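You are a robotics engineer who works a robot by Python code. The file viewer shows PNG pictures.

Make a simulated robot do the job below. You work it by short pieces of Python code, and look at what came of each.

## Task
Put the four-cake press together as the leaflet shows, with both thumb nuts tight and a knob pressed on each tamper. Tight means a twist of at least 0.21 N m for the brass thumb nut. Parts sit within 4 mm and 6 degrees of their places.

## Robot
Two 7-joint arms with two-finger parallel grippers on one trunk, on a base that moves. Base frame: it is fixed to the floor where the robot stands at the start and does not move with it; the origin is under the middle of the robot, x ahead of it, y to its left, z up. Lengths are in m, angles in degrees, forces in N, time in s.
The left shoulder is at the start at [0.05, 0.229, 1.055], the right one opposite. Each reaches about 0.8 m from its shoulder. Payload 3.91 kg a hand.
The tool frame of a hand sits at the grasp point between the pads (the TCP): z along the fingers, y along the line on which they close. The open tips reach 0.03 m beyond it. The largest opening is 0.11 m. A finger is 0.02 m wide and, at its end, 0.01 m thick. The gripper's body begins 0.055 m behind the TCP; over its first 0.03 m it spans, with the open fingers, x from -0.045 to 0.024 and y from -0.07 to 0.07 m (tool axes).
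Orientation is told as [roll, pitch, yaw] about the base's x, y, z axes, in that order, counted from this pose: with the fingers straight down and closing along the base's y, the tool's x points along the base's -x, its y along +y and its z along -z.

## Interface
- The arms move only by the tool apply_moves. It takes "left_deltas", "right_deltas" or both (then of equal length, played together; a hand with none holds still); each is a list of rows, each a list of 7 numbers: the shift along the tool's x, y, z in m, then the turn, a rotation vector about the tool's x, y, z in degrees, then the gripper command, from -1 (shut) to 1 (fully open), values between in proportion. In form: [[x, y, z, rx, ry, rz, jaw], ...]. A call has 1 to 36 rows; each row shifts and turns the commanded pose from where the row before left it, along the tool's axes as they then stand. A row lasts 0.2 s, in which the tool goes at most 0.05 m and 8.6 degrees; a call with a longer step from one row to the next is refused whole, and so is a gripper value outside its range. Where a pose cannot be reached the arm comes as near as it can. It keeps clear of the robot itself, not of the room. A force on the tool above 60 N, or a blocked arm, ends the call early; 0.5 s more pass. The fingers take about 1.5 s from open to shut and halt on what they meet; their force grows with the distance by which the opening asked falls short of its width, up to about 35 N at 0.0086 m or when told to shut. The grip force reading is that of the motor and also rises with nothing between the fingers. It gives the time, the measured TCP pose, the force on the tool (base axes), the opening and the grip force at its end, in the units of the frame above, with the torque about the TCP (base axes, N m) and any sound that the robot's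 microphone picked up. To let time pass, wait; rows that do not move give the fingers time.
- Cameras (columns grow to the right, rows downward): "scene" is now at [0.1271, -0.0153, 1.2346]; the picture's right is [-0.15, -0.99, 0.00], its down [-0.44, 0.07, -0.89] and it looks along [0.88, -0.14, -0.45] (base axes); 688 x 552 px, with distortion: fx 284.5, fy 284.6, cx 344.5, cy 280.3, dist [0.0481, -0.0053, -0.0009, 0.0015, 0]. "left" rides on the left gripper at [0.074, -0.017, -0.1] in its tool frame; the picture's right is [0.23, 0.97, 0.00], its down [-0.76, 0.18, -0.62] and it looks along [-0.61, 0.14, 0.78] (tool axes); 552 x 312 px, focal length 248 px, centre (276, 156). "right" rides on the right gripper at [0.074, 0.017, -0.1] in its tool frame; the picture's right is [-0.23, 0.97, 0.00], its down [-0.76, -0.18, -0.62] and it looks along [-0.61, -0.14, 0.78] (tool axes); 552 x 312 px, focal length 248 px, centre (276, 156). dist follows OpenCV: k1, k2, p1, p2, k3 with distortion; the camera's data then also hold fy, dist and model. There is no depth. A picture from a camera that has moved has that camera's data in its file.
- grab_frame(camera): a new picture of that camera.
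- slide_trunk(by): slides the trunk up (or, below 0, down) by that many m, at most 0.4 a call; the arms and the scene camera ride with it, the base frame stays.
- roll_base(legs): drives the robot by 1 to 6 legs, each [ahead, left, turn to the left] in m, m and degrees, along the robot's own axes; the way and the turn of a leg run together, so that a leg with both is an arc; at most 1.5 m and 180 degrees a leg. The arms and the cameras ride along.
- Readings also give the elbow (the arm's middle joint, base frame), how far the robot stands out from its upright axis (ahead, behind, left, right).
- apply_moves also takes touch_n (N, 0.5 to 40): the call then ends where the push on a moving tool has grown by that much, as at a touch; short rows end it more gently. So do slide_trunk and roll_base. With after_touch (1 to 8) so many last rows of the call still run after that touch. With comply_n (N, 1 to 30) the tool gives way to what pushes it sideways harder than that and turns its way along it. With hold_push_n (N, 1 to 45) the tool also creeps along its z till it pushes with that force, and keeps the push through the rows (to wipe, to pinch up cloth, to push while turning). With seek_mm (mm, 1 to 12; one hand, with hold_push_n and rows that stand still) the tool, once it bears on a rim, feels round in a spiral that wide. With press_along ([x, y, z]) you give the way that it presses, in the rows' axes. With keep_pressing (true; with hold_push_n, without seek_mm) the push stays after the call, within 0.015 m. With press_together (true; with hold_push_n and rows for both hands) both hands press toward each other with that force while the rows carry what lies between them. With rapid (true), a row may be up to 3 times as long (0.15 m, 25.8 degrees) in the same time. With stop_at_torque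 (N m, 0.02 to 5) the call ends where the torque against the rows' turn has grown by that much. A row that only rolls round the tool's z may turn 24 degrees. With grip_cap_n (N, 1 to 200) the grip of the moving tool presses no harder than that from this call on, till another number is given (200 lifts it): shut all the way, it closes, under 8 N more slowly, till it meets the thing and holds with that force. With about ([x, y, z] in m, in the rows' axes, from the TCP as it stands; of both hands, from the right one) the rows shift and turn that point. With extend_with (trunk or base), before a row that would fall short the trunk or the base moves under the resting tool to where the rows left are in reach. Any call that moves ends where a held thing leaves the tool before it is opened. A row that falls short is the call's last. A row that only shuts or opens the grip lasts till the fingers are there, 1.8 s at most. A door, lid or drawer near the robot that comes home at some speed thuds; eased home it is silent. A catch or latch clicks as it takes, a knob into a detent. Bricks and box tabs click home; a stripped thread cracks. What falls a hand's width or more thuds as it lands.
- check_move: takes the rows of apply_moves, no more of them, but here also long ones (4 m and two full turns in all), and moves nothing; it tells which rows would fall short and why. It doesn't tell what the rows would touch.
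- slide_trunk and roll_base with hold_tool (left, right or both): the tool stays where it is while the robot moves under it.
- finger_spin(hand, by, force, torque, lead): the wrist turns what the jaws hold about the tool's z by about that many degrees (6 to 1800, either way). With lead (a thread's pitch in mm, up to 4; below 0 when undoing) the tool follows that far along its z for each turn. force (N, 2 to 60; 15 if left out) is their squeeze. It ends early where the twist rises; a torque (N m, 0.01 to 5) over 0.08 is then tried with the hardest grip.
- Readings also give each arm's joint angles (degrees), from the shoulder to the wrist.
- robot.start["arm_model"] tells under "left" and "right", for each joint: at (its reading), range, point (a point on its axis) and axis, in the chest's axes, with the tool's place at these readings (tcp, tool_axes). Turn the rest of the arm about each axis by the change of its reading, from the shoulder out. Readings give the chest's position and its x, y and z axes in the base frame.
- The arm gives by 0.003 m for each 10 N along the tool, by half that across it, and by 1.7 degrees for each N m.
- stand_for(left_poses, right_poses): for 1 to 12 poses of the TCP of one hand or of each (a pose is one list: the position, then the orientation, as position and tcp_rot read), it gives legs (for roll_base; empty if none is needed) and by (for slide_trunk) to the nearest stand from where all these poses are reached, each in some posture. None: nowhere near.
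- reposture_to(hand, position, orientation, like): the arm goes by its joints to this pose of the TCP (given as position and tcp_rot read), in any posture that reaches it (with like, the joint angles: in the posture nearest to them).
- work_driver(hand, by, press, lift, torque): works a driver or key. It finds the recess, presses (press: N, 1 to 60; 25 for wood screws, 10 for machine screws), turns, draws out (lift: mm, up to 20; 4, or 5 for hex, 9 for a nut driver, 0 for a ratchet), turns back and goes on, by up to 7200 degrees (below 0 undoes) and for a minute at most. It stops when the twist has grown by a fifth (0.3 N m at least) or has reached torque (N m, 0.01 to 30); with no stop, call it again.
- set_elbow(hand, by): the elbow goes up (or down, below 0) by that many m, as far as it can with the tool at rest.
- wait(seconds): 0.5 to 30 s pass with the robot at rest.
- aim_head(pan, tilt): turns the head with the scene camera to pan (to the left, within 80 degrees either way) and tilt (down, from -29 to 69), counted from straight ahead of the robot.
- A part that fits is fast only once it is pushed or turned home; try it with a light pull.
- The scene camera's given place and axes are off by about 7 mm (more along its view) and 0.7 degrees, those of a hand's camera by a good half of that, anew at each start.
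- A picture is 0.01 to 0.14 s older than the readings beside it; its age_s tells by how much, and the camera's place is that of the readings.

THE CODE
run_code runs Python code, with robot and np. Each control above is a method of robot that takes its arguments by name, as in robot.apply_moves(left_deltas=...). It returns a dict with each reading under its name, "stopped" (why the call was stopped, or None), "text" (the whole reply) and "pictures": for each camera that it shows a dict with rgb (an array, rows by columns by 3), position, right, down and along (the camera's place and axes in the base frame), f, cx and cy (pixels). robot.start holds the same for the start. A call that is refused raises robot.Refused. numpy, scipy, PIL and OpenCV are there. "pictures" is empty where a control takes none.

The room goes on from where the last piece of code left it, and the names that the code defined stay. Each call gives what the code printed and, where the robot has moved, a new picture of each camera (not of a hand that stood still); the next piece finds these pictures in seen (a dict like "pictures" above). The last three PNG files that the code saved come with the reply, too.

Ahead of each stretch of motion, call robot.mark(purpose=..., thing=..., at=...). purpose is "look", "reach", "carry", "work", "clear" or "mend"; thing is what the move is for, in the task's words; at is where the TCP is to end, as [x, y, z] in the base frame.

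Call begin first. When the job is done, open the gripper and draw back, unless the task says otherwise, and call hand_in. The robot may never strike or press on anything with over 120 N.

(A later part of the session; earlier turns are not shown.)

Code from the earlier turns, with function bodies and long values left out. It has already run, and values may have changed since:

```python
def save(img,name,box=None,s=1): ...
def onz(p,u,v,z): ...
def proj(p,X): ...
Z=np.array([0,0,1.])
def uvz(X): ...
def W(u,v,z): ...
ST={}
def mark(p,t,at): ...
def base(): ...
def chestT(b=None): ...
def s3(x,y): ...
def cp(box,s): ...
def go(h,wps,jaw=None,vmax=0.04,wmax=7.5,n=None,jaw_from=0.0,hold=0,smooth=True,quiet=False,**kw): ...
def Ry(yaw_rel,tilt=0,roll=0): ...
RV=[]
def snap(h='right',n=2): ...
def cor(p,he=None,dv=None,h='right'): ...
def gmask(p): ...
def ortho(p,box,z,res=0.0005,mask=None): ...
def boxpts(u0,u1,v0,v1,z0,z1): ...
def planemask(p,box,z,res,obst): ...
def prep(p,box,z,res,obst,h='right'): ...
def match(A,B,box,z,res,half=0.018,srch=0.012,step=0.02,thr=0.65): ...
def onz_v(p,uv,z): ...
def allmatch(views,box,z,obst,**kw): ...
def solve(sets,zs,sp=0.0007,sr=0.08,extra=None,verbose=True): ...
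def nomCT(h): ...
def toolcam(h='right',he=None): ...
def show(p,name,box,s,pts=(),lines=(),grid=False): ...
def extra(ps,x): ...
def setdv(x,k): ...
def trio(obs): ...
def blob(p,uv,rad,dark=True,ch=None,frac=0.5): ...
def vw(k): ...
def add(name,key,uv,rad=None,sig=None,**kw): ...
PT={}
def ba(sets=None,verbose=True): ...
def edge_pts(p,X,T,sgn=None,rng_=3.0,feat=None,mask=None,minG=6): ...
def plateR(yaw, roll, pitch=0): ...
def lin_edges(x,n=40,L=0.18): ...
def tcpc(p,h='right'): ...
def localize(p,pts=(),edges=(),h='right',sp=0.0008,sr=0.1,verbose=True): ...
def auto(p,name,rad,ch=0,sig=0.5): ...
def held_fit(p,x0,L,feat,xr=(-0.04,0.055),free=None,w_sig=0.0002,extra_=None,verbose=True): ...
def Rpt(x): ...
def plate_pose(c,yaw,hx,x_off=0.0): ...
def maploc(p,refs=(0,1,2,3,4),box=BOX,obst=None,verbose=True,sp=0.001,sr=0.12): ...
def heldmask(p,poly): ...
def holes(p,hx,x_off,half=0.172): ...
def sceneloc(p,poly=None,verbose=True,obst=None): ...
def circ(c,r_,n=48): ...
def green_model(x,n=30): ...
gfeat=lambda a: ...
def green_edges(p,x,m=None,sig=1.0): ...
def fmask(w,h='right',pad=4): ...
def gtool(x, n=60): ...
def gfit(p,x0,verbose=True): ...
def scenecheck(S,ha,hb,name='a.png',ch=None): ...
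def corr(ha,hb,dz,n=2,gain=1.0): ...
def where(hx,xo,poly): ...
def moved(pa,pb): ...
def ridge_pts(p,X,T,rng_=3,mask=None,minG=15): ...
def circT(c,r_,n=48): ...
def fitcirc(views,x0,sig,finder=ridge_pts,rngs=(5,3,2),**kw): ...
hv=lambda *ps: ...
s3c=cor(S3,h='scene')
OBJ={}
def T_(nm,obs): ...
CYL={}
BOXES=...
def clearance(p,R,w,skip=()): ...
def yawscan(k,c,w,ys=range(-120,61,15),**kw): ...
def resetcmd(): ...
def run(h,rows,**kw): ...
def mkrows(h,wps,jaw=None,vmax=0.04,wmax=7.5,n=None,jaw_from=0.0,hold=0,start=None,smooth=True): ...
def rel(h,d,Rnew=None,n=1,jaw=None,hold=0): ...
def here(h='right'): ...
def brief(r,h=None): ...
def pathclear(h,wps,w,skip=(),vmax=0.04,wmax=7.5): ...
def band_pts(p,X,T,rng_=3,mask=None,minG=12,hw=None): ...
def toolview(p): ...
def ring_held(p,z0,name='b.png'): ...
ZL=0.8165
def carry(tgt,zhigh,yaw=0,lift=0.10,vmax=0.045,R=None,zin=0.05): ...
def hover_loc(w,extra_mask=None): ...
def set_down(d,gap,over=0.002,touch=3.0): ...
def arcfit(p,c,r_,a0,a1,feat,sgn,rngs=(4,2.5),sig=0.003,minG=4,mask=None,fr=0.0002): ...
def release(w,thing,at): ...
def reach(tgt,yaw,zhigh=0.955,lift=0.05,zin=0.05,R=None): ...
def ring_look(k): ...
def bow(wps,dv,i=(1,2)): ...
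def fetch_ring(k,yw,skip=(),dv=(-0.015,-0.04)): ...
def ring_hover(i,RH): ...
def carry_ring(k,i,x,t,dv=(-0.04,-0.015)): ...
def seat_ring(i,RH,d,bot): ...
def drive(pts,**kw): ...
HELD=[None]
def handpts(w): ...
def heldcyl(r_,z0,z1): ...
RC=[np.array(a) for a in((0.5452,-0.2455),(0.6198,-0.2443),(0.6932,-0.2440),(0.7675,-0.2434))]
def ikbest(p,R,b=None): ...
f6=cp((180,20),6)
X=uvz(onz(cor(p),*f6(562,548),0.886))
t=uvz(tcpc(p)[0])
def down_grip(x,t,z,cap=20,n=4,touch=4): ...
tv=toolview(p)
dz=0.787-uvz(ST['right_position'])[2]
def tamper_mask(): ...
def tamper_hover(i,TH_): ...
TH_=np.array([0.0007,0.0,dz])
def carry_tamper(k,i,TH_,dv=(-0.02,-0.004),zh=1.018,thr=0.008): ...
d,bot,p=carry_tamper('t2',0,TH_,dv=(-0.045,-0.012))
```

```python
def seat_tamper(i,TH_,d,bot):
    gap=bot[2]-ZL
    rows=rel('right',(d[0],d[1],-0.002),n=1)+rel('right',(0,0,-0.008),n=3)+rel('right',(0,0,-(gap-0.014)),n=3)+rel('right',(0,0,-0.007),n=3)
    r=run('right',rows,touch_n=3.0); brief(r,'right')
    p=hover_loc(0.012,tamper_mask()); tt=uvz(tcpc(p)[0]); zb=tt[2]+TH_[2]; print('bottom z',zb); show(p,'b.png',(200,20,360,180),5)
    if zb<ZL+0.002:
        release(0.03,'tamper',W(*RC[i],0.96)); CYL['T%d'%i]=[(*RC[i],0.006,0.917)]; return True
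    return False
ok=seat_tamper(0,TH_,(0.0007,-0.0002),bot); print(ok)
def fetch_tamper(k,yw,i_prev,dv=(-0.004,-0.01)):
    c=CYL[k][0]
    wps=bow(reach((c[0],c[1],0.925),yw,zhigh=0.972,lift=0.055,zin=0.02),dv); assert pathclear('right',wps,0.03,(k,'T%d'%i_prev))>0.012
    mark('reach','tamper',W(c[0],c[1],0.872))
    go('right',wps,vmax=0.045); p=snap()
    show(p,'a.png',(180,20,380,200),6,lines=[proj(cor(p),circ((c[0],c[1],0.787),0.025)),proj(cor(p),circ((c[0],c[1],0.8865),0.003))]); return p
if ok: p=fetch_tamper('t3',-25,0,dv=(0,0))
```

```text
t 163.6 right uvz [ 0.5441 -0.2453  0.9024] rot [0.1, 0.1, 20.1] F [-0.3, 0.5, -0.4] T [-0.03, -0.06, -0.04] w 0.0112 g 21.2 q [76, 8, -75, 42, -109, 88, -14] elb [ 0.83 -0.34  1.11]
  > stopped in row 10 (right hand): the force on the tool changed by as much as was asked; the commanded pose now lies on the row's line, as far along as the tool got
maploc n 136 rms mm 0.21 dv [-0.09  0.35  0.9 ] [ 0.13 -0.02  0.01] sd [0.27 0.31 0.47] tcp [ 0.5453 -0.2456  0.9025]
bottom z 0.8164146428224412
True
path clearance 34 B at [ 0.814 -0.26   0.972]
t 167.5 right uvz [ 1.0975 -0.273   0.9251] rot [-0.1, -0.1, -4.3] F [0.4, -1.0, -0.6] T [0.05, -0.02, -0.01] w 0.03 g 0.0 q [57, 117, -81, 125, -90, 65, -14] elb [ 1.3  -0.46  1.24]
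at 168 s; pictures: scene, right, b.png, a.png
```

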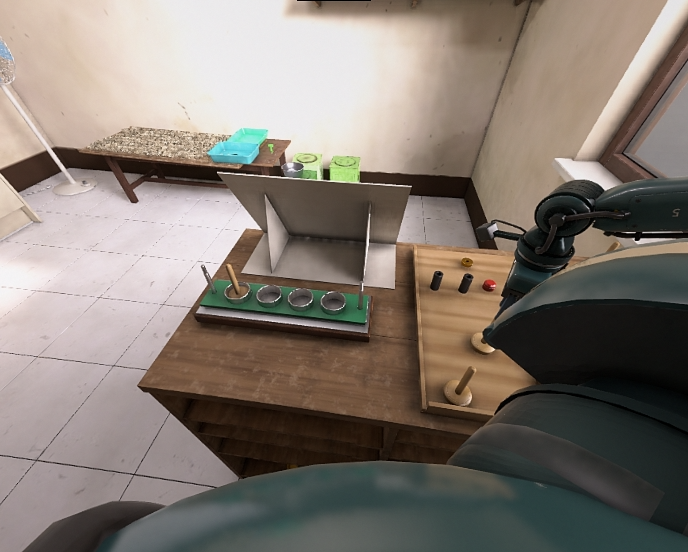

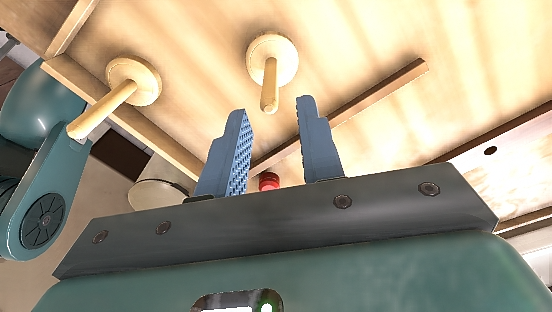

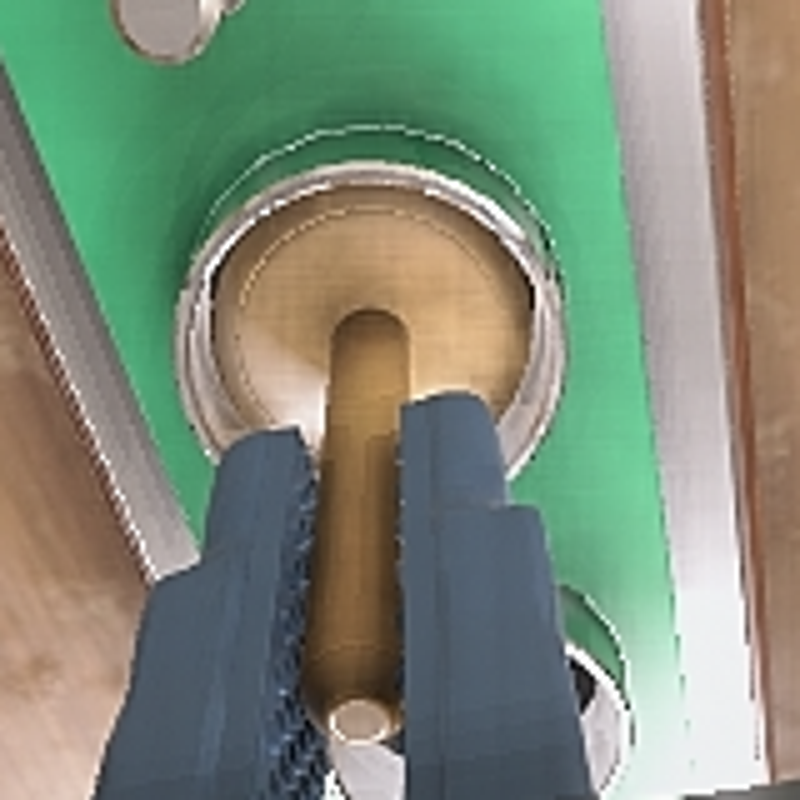

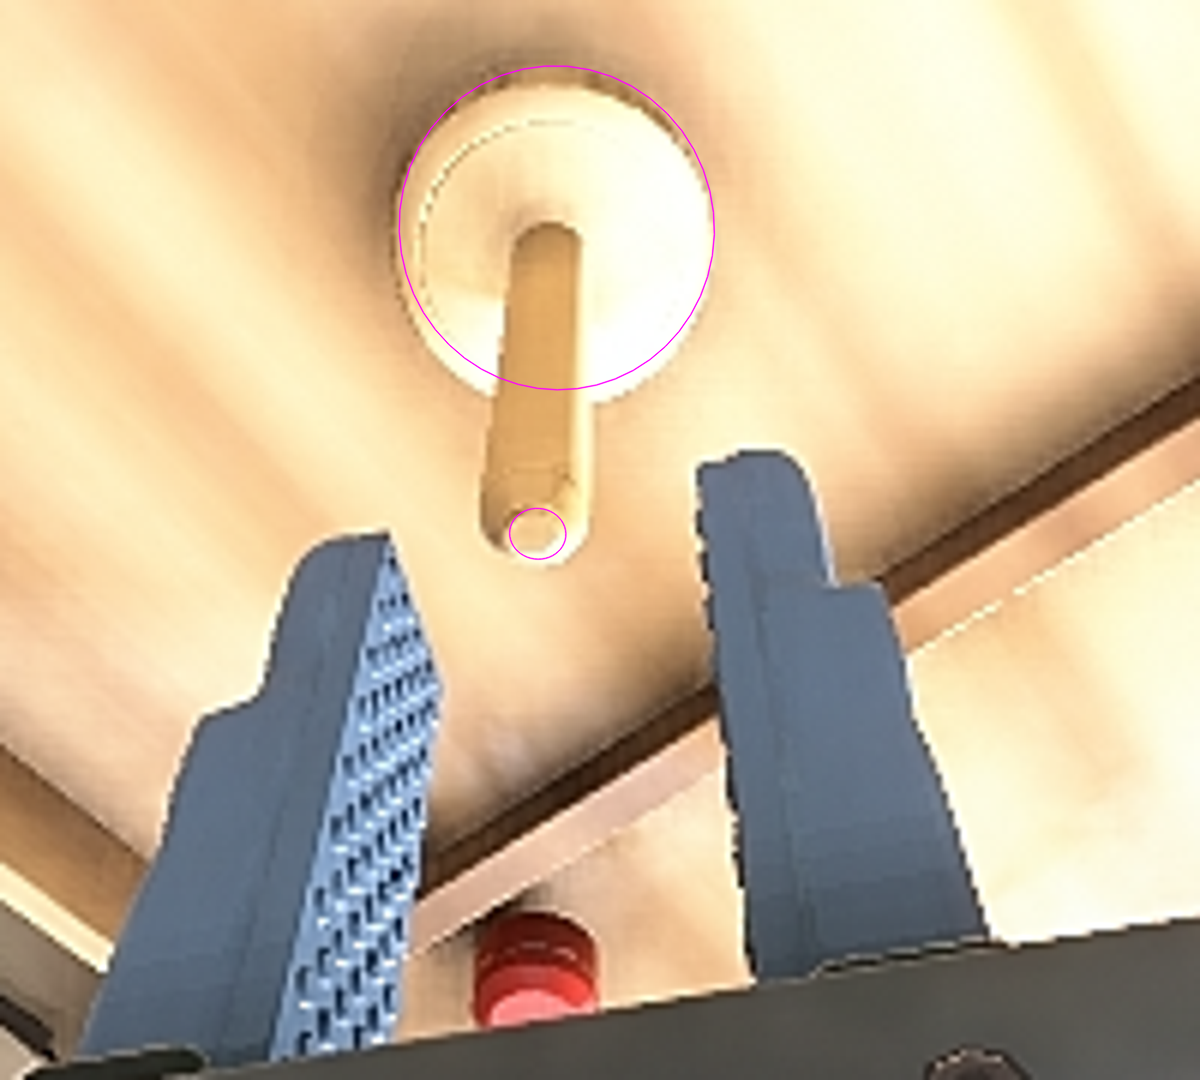

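```python
def tamper_grip(p,X):
    t=uvz(tcpc(p)[0]); p=down_grip(X,t,0.872,cap=25,touch=None); assert 0.010<ST['right_grip_width']<0.013
    dz=0.787-(uvz(ST['right_position'])[2]+uvz(tcpc(p)[0])[2])/2; tv=toolview(p)
    x,c_,n_=arcfit(tv,(0.0005,0,dz+0.014),0.006,120,240,lambda a:a[...,2],None,rngs=(4,2)); print('stem root',x*1000,c_,n_,'dz',dz)
    show(p,'b.png',(200,20,360,180),5,lines=[proj(tv,circ((x[0],x[1],dz),0.025))]); return np.array([x[0],x[1],dz])
pt=[q_ for q_ in RV if abs(q_.get('w',0)-0.0112)<0.0003][0]
print('first tamper root',arcfit(toolview(pt),(0.0005,0,TH_[2]+0.014),0.006,120,240,lambda a:a[...,2],None,rngs=(4,2)))
TH_=tamper_grip(p,uvz(onz(cor(p),*f6(536,535),0.8865)))
d,bot,p=carry_tamper('t3',1,TH_,dv=(0,0))
```

```text
first tamper root (array([ 0.0001, -0.0003,  0.0061]), np.float64(0.6), 36)
t 170.7 right uvz [ 1.0928 -0.276   0.8733] rot [0.0, -0.2, -4.3] F [0.3, -0.2, -1.2] T [-0.03, 0.02, 0.01] w 0.0108 g 22.7 q [56, 112, -90, 122, -97, 57, -9] elb [ 1.29 -0.43  1.23]
stem root [ 0.1985 -0.4171  6.0756] 0.6 36 dz -0.08637934654286472
path clearance 21 h0 at [ 0.62  -0.244  0.931]
t 174.4 right uvz [ 0.6194 -0.2433  0.9307] rot [0.0, 0.2, 20.3] F [0.2, 0.3, 0.2] T [0.01, -0.01, -0.02] w 0.0108 g 22.8 q [75, 26, -74, 70, -106, 94, -5] elb [ 0.91 -0.29  1.11]
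maploc n 143 rms mm 0.13 dv [-0.19 -1.04  0.63] [-0.04 -0.02  0.03] sd [0.28 0.31 0.42] tcp [ 0.619  -0.2433  0.9302]
to go mm [ 1.06 -0.62] bottom above ring 5.4
at 174 s; pictures: scene, right, b.png, a.png
```

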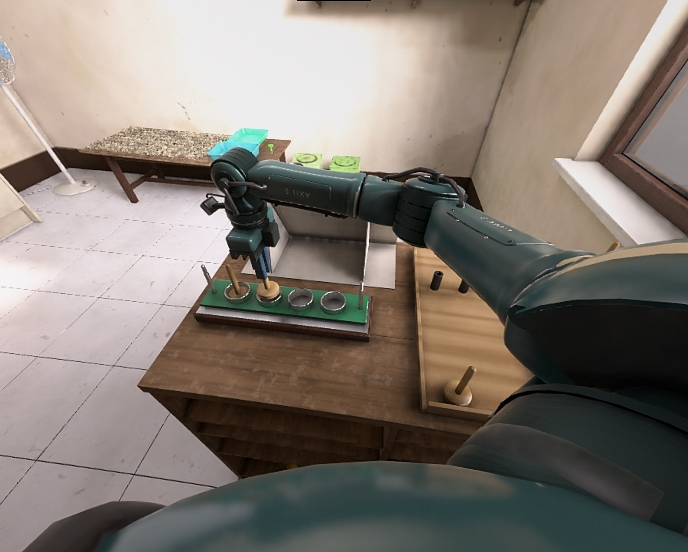

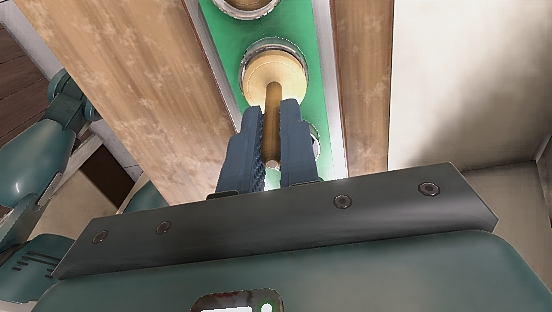

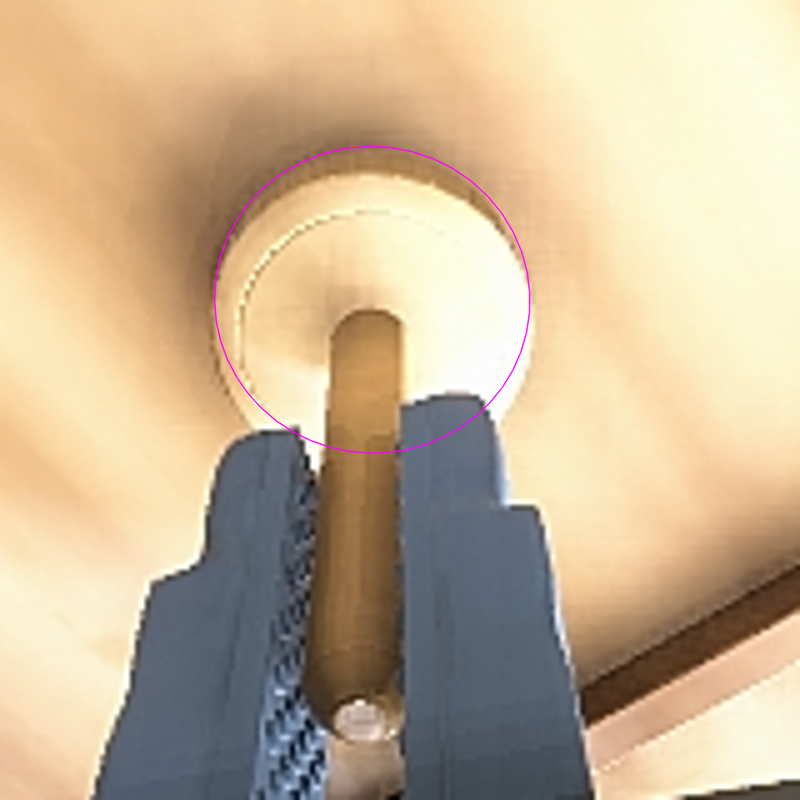

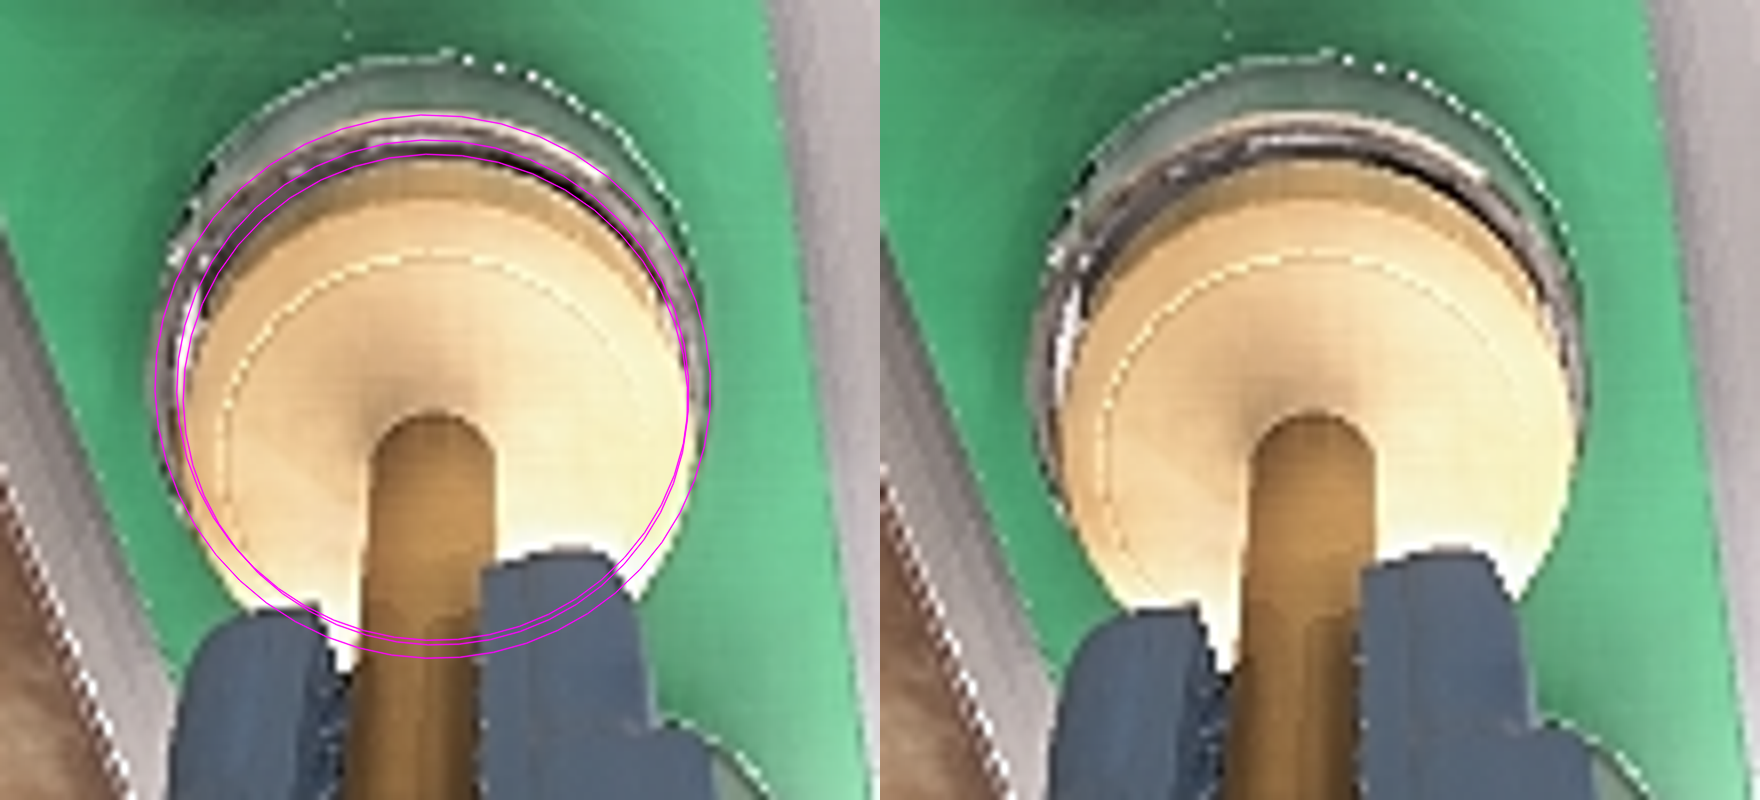

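```python
ok=seat_tamper(1,TH_,(0.0004,-0.0010),bot); print(ok)
b=(1.04,-0.769,135,1.179)
for nm,p_,R_ in(('t4',W(1.027,-0.395,0.872),Ry(0)),('t4 up',W(1.027,-0.395,0.97),Ry(0)),('h2',W(*RC[2],0.902),Ry(0)),('h2 up',W(*RC[2],1.01),Ry(0)),('t1',W(1.417,0,0.872),Ry(-113,tilt=-17)),('t1 up',W(1.40,-0.03,0.97),Ry(-113,tilt=-17)),('h3',W(*RC[3],0.902),Ry(0,tilt=-17)),('s0',W(1.007,-0.115,0.85),Ry(0)),('B',W(*PT['tipB'][:2],0.89),Ry(0))):
    print(nm,end=''); ikbest(p_,R_,b)
print([uvz(onz(s3c,*uv,0)) for uv in((455,288),(429,270),(478,275),(420,270))])
```

```text
t 177.0 right uvz [ 0.6209 -0.243   0.9042] rot [0.0, 0.2, 20.3] F [-0.4, 0.2, 0.7] T [0.02, -0.04, 0.0] w 0.0108 g 23.5 q [73, 26, -75, 70, -107, 91, -5] elb [ 0.92 -0.29  1.09]
  > stopped in row 10 (right hand): the force on the tool changed by as much as was asked; the commanded pose now lies on the row's line, as far along as the tool got
maploc n 142 rms mm 0.16 dv [-0.04  0.44 -0.06] [ 0.12 -0.02 -0.01] sd [0.28 0.29 0.42] tcp [ 0.6204 -0.2443  0.9037]
bottom z 0.8173154488172222
True
t4  d 0.254 [([90, 71, -120, 138, -113, 71, 27], 6), ([108, 65, -140, 138, -112, 62, 30], 6)]
t4 up  d 0.226 []
h2  d 0.582 [([85, 11, -100, 43, -85, 79, -13], 34), ([78, 11, -80, 43, -104, 86, -13], 29)]
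h2 up  d 0.576 [([96, 12, -100, 47, -80, 88, -11], 27), ([104, 10, -120, 47, -61, 80, -14], 27)]
t1  d 0.582 [([50, 87, -80, 43, -76, 53, 24], 41), ([17, 85, -40, 43, -83, 55, 24], 41)]
t1 up  d 0.535 [([68, 101, -80, 65, -91, 67, 35], 46), ([36, 103, -60, 65, -80, 60, 35], 44)]
h3  d 0.485 [([85, 39, -100, 83, -92, 60, -1], 47), ([72, 39, -80, 83, -103, 70, -2], 45)]
s0  d 0.503 [([79, 62, -100, 77, -91, 70, -30], 45), ([66, 62, -80, 77, -98, 76, -30], 39)]
B  d 0.481 [([85, 40, -100, 84, -93, 76, 0], 39), ([72, 40, -80, 84, -104, 87, -2], 28)]
[array([ 1.2473, -1.1117,  0.    ]), array([ 1.3888, -0.9866,  0.    ]), array([ 1.3505, -1.2733,  0.    ]), array([ 1.3882, -0.9312,  0.    ])]
at 178 s; pictures: scene, right, b.png
```

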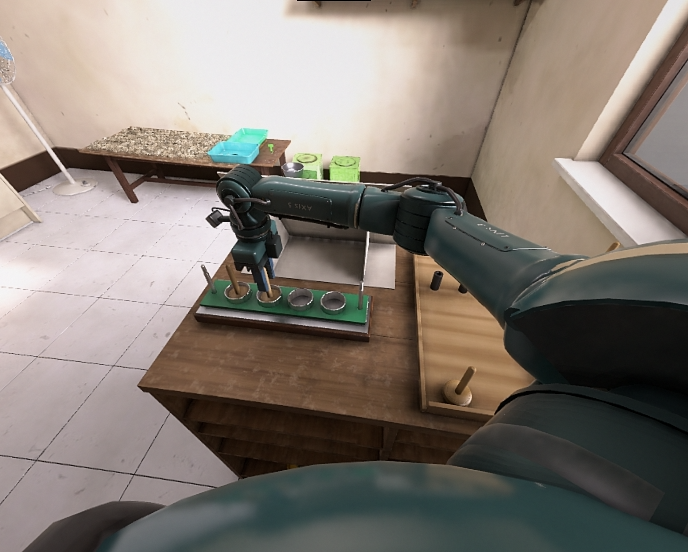

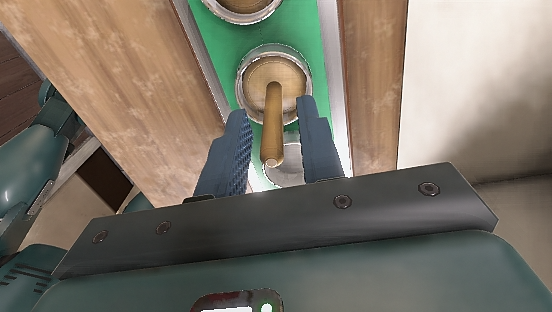

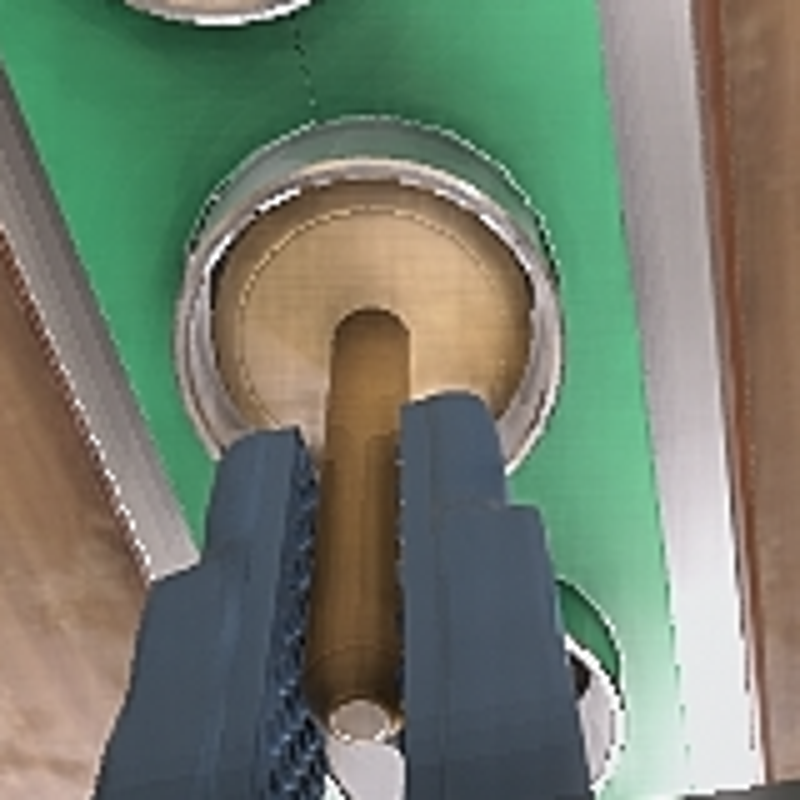

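```python
def before_drive(p,R,b_after):
    c1,C1=chestT((*b_after,base()[3])); c0,C0=chestT(); return c0+C0@C1.T@(p-c1),C0@C1.T@R
k='t4'; c=CYL[k][0]; B2=(0.90,-0.775,100)
ikbest(W(c[0],c[1],0.872),Ry(-30),(*B2,1.179)); ikbest(W(c[0],c[1],1.0),Ry(-30),(*B2,1.179))
pb,Rb=before_drive(W(c[0]-0.004,c[1]+0.01,0.965),Ry(-30),B2); print(uvz(pb))
mark('reach','tamper',W(c[0],c[1],0.872)); h0=here()
wps=[(W(h0[0]+0.002,h0[1]-0.002,0.955),Ry(0)),(W(h0[0]+0.06,h0[1]-0.05,0.972),Ry(1)),(pb,Rb)]
assert pathclear('right',wps,0.03,('T1',))>0.012
go('right',wps,vmax=0.045); drive([B2])
go('right',[(W(c[0],c[1],0.925),Ry(-30))],vmax=0.025); p=snap()
show(p,'a.png',(180,20,380,200),6,lines=[proj(cor(p),circ((c[0],c[1],0.787),0.025)),proj(cor(p),circ((c[0],c[1],0.8865),0.003))])
```

```text
d 0.326 [([60, 53, -80, 123, -113, 88, 19], 21), ([95, 49, -120, 123, -102, 66, 26], 21)]
  d 0.305 [([101, 55, -100, 128, -86, 85, 22], 16), ([119, 51, -120, 128, -80, 74, 21], 16)]
[ 0.7761 -0.3744  0.965 ]
path clearance 46 h1 at [ 0.621 -0.243  0.915]
t 179.4 right uvz [ 0.7758 -0.3749  0.9665] rot [0.0, 0.0, 23.3] F [-0.1, -0.4, 0.0] T [-0.02, 0.03, 0.05] w 0.0299 g 0.1 q [69, 52, -70, 125, -99, 100, 21] elb [ 1.06 -0.27  1.11]
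t 181.5 right uvz [ 1.0208 -0.3851  0.9651] rot [-0.2, -0.2, -9.8] F [-0.8, 0.1, 1.0] T [0.02, -0.02, -0.03] w 0.0299 g 0.0 q [69, 52, -70, 125, -98, 100, 21] elb [ 1.31 -0.45  1.11]
base [  0.8982  -0.7731 100.0115   1.1731] [0.587, 0.295, 0.394, 0.526] None
t 182.4 right uvz [ 1.0283 -0.3943  0.9235] rot [-0.1, -0.2, -9.8] F [0.1, -0.7, -0.5] T [-0.03, 0.0, -0.01] w 0.0299 g 0.1 q [64, 54, -73, 126, -105, 95, 20] elb [ 1.32 -0.46  1.09]
at 182 s; pictures: scene, right, left, a.png
```

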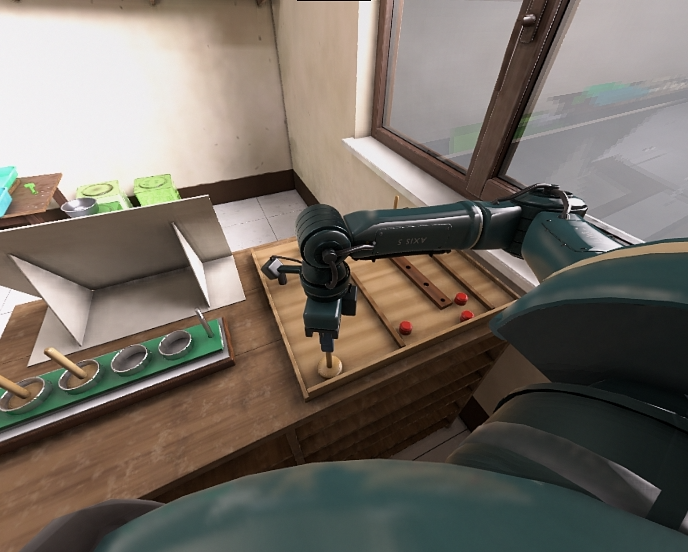

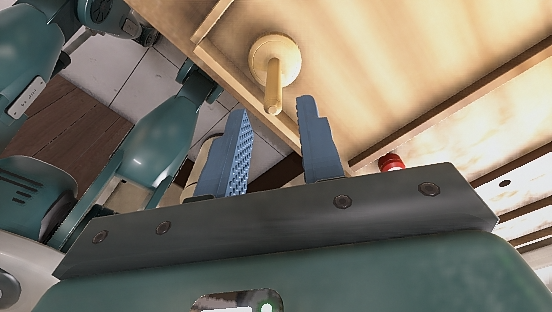

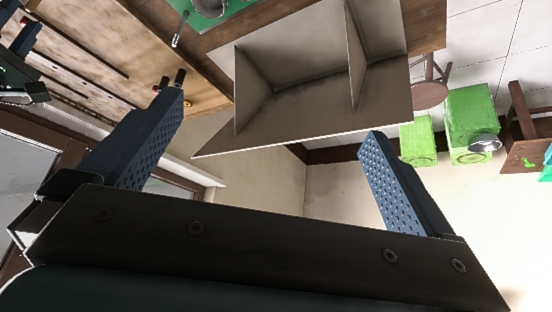

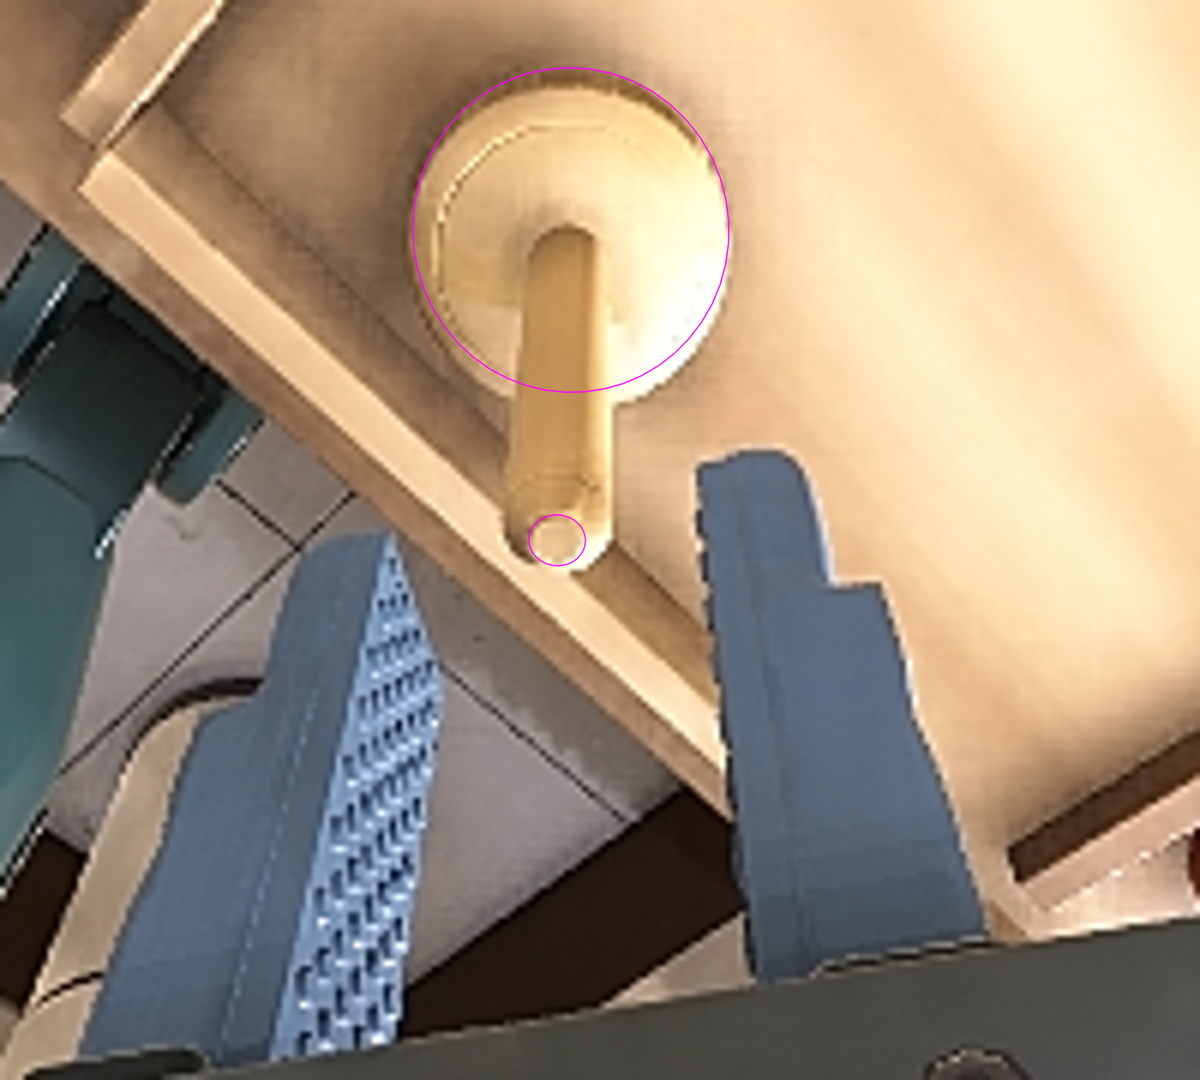

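```python
BOXES['rimN']=(0.955,1.52,-0.440,-0.428,0.815)
TH_=tamper_grip(p,uvz(onz(cor(p),*f6(557,540),0.8865))); TH_[:2]+=[0.0005,0.0002]
d,bot,p=carry_tamper('t4',3,TH_,dv=(0.01,-0.01),zh=1.02,thr=0.006)
```

```text
t 185.5 right uvz [ 1.0262 -0.396   0.8713] rot [0.3, -0.1, -9.8] F [0.1, -0.2, 0.5] T [0.01, -0.01, 0.0] w 0.0109 g 23.0 q [59, 52, -77, 124, -113, 90, 19] elb [ 1.31 -0.47  1.07]
stem root [-0.1558 -0.0979  6.046 ] 1.6 36 dz -0.08414144996085893
path clearance 7 rimN at [ 1.026 -0.396  0.882]
t 188.4 right uvz [ 0.7669 -0.2453  0.93  ] rot [0.2, 0.2, 20.7] F [0.1, 0.0, -0.2] T [0.05, -0.02, 0.03] w 0.0108 g 22.7 q [82, -3, -85, 52, -100, 89, -26] elb [ 1.03 -0.39  1.13]
maploc n 143 rms mm 0.28 dv [0.   0.29 0.81] [0.04 0.   0.01] sd [0.26 0.33 0.33] tcp [ 0.7653 -0.2445  0.9306]
to go mm [2.25 0.8 ] bottom above ring 8.0
at 188 s; pictures: scene, right, b.png, a.png
```

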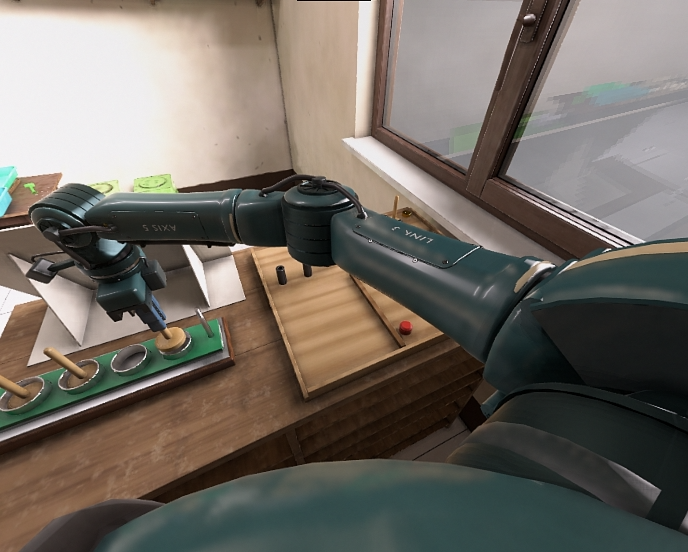

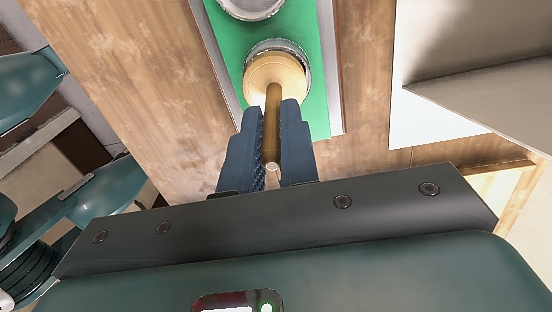

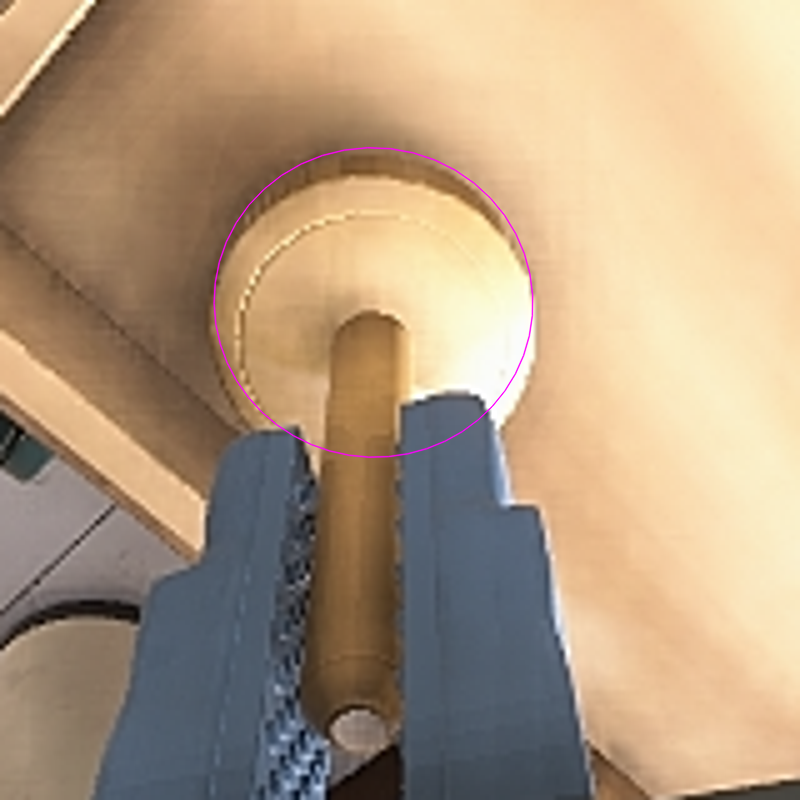

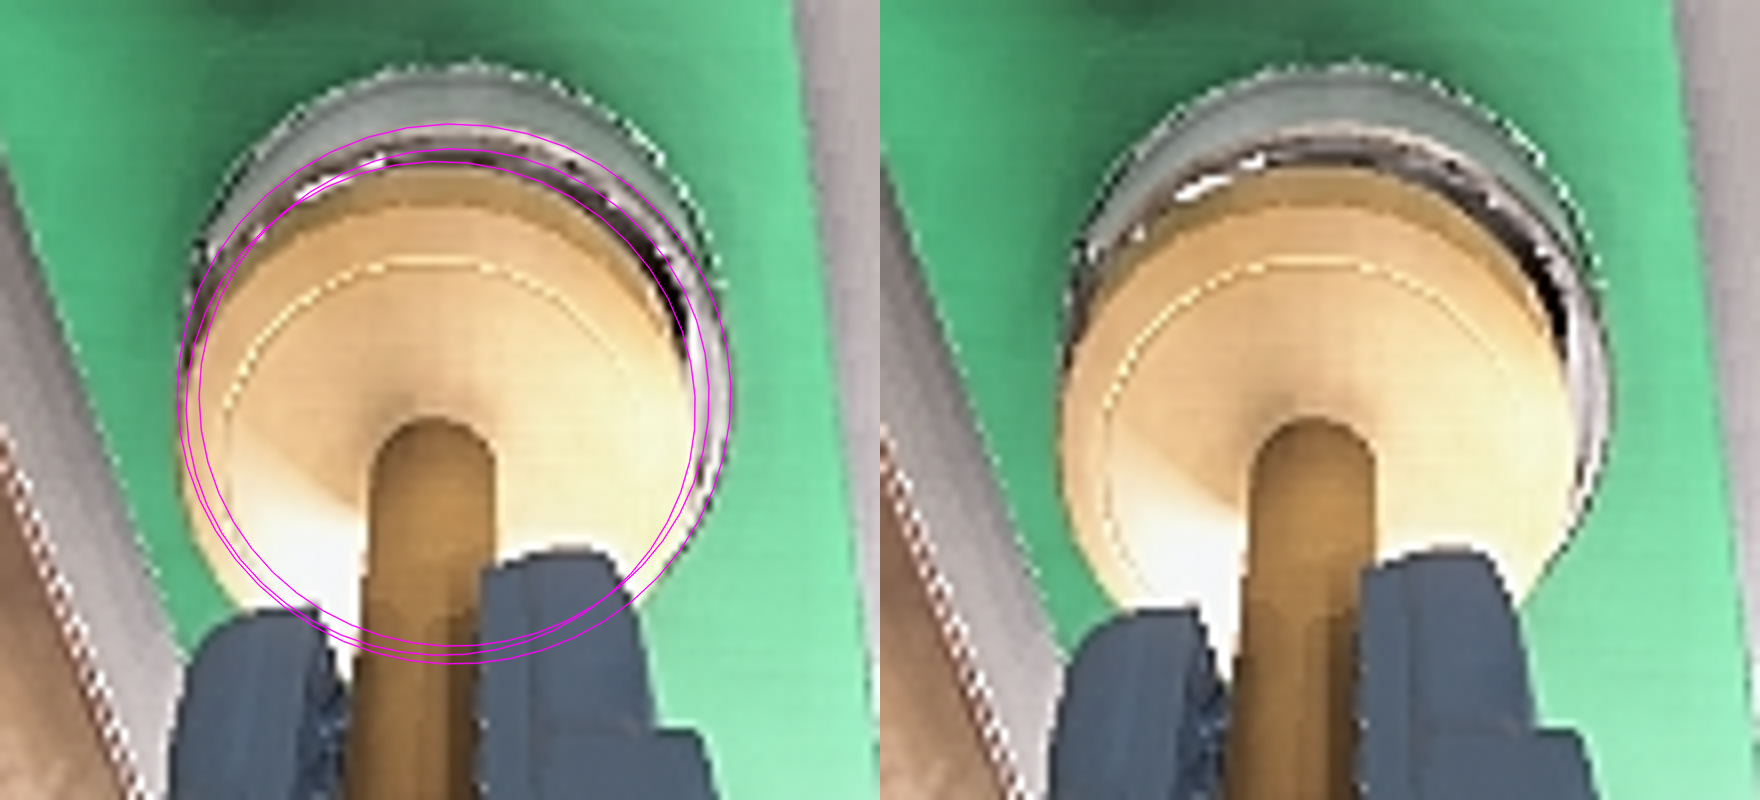

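```python
ok=seat_tamper(3,TH_,(0.0017,0.0009),bot); print(ok)
assert ok
k='t1'; c=CYL[k][0]; mark('reach','tamper',W(c[0],c[1],0.872)); h0=here()
wps=[(W(h0[0]+0.002,h0[1]-0.002,0.955),Ry(0)),(W(h0[0]+0.08,h0[1]-0.015,0.978),Ry(-5)),(W(1.02,-0.24,0.98),Ry(-35)),(W(1.22,-0.17,0.975),Ry(-72,tilt=-5))]
assert pathclear('right',wps,0.03,('T3',))>0.012
go('right',wps,vmax=0.045)
drive([(1.04,-0.769,135)],hold_tool='right')
```

```text
t 190.9 right uvz [ 0.7684 -0.2436  0.9018] rot [0.2, 0.2, 20.7] F [1.0, 0.3, 1.0] T [0.0, -0.01, -0.05] w 0.0108 g 22.9 q [79, -3, -86, 51, -101, 86, -27] elb [ 1.03 -0.39  1.12]
  > stopped in row 10 (right hand): the force on the tool changed by as much as was asked; the commanded pose now lies on the row's line, as far along as the tool got
maploc n 129 rms mm 0.2 dv [ 1.38  0.77 -0.34] [ 0.01 -0.    0.12] sd [0.27 0.3  0.3 ] tcp [ 0.768 -0.243  0.902]
bottom z 0.817809721749263
True
path clearance 36 B at [ 0.799 -0.253  0.971]
t 194.8 right uvz [ 1.219  -0.1691  0.9757] rot [-0.2, 4.9, -51.4] F [-0.1, -0.1, 0.8] T [0.02, -0.01, 0.0] w 0.0298 g 0.0 q [80, 58, -75, 74, -97, 89, 6] elb [ 1.33 -0.47  1.14]
t 200.2 right uvz [ 1.2188 -0.1701  0.9758] rot [-0.1, 5.0, -51.6] F [0.4, 0.5, -1.1] T [0.01, -0.01, 0.05] w 0.0298 g 0.1 q [74, 107, -80, 108, -90, 79, 29] elb [ 1.43 -0.4   1.2 ]
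base [  1.0414  -0.7687 135.0878   1.1749] [0.586, 0.295, 0.394, 0.62] None
at 200 s; pictures: scene, right, left, b.png
```

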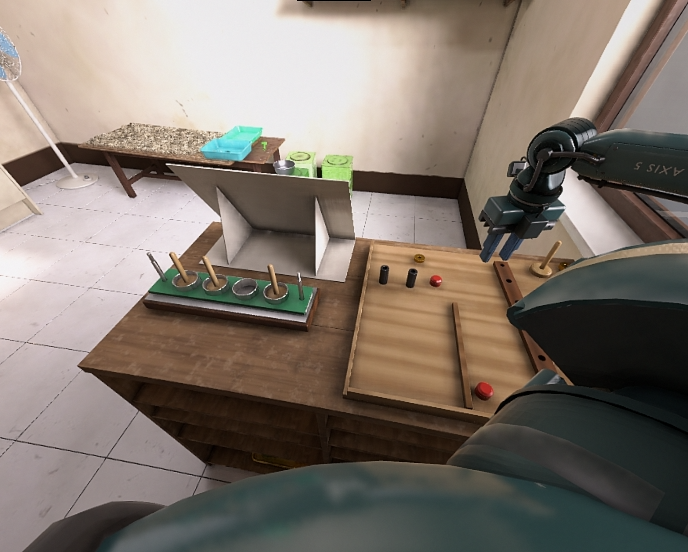

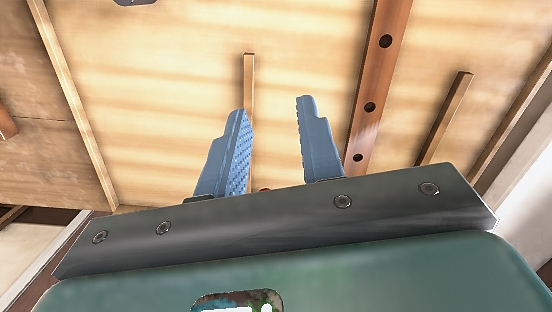

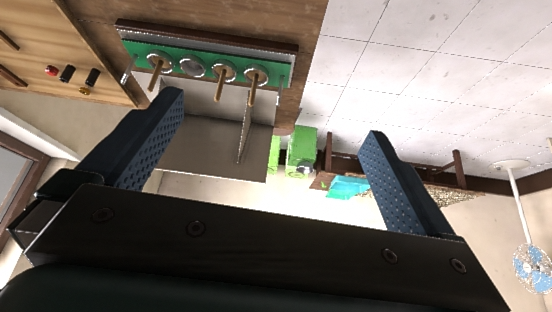

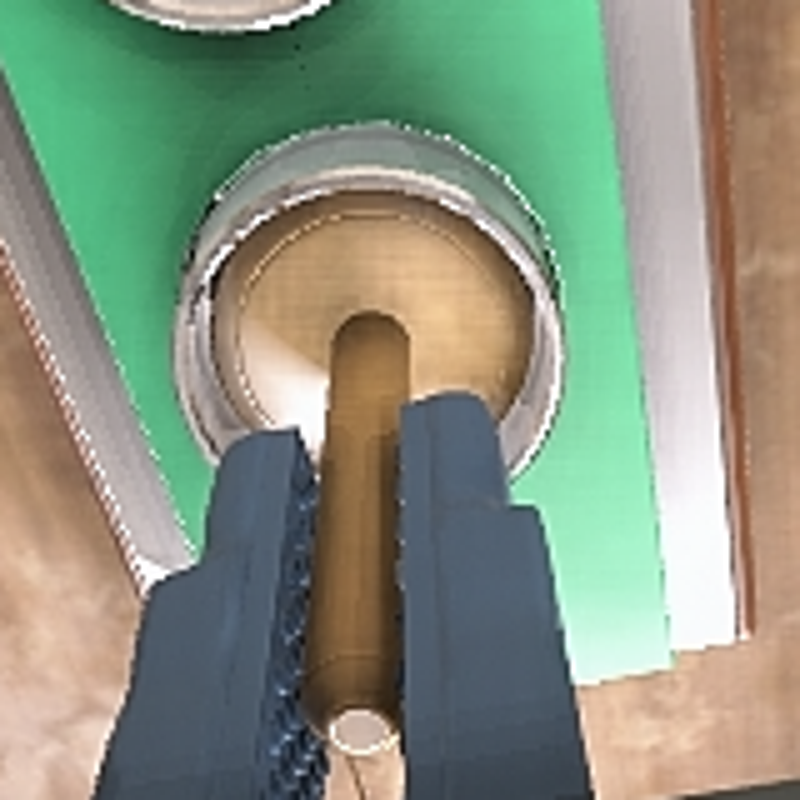

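```python
TL=-17; RT=Ry(-110,tilt=TL); c=CYL['t1'][0]
pg=W(c[0],c[1],0.862)-0.01*RT[:,2]; print(uvz(pg),uvz(RT[:,2]))
wps=[(pg+W(-0.03,-0.035,0.085),Ry(-104,tilt=-14)),(pg+0.055*Z,RT)]
assert pathclear('right',wps,0.03,('t1',))>0.012
go('right',wps,vmax=0.04); p=snap(); PS_t1=p
show(p,'a.png',(180,20,420,200),5,lines=[proj(cor(p),circ((c[0],c[1],0.787),0.025)),proj(cor(p),circ((c[0],c[1],0.8865),0.003)),proj(cor(p),circ((*OBJ['n1'][:2],0.799),0.015))])
```

```text
[ 1.4164 -0.0026  0.8716] [ 0.1     0.2747 -0.9563]
path clearance 98 sill at [ 1.416 -0.003  0.927]
t 202.4 right uvz [ 1.4173 -0.0013  0.9266] rot [-0.2, 17.0, -89.7] F [0.1, 0.1, 0.0] T [0.02, -0.03, 0.0] w 0.0298 g 0.1 q [70, 92, -89, 49, -83, 61, 23] elb [ 1.38 -0.35  1.17]
at 202 s; pictures: scene, right, a.png
```

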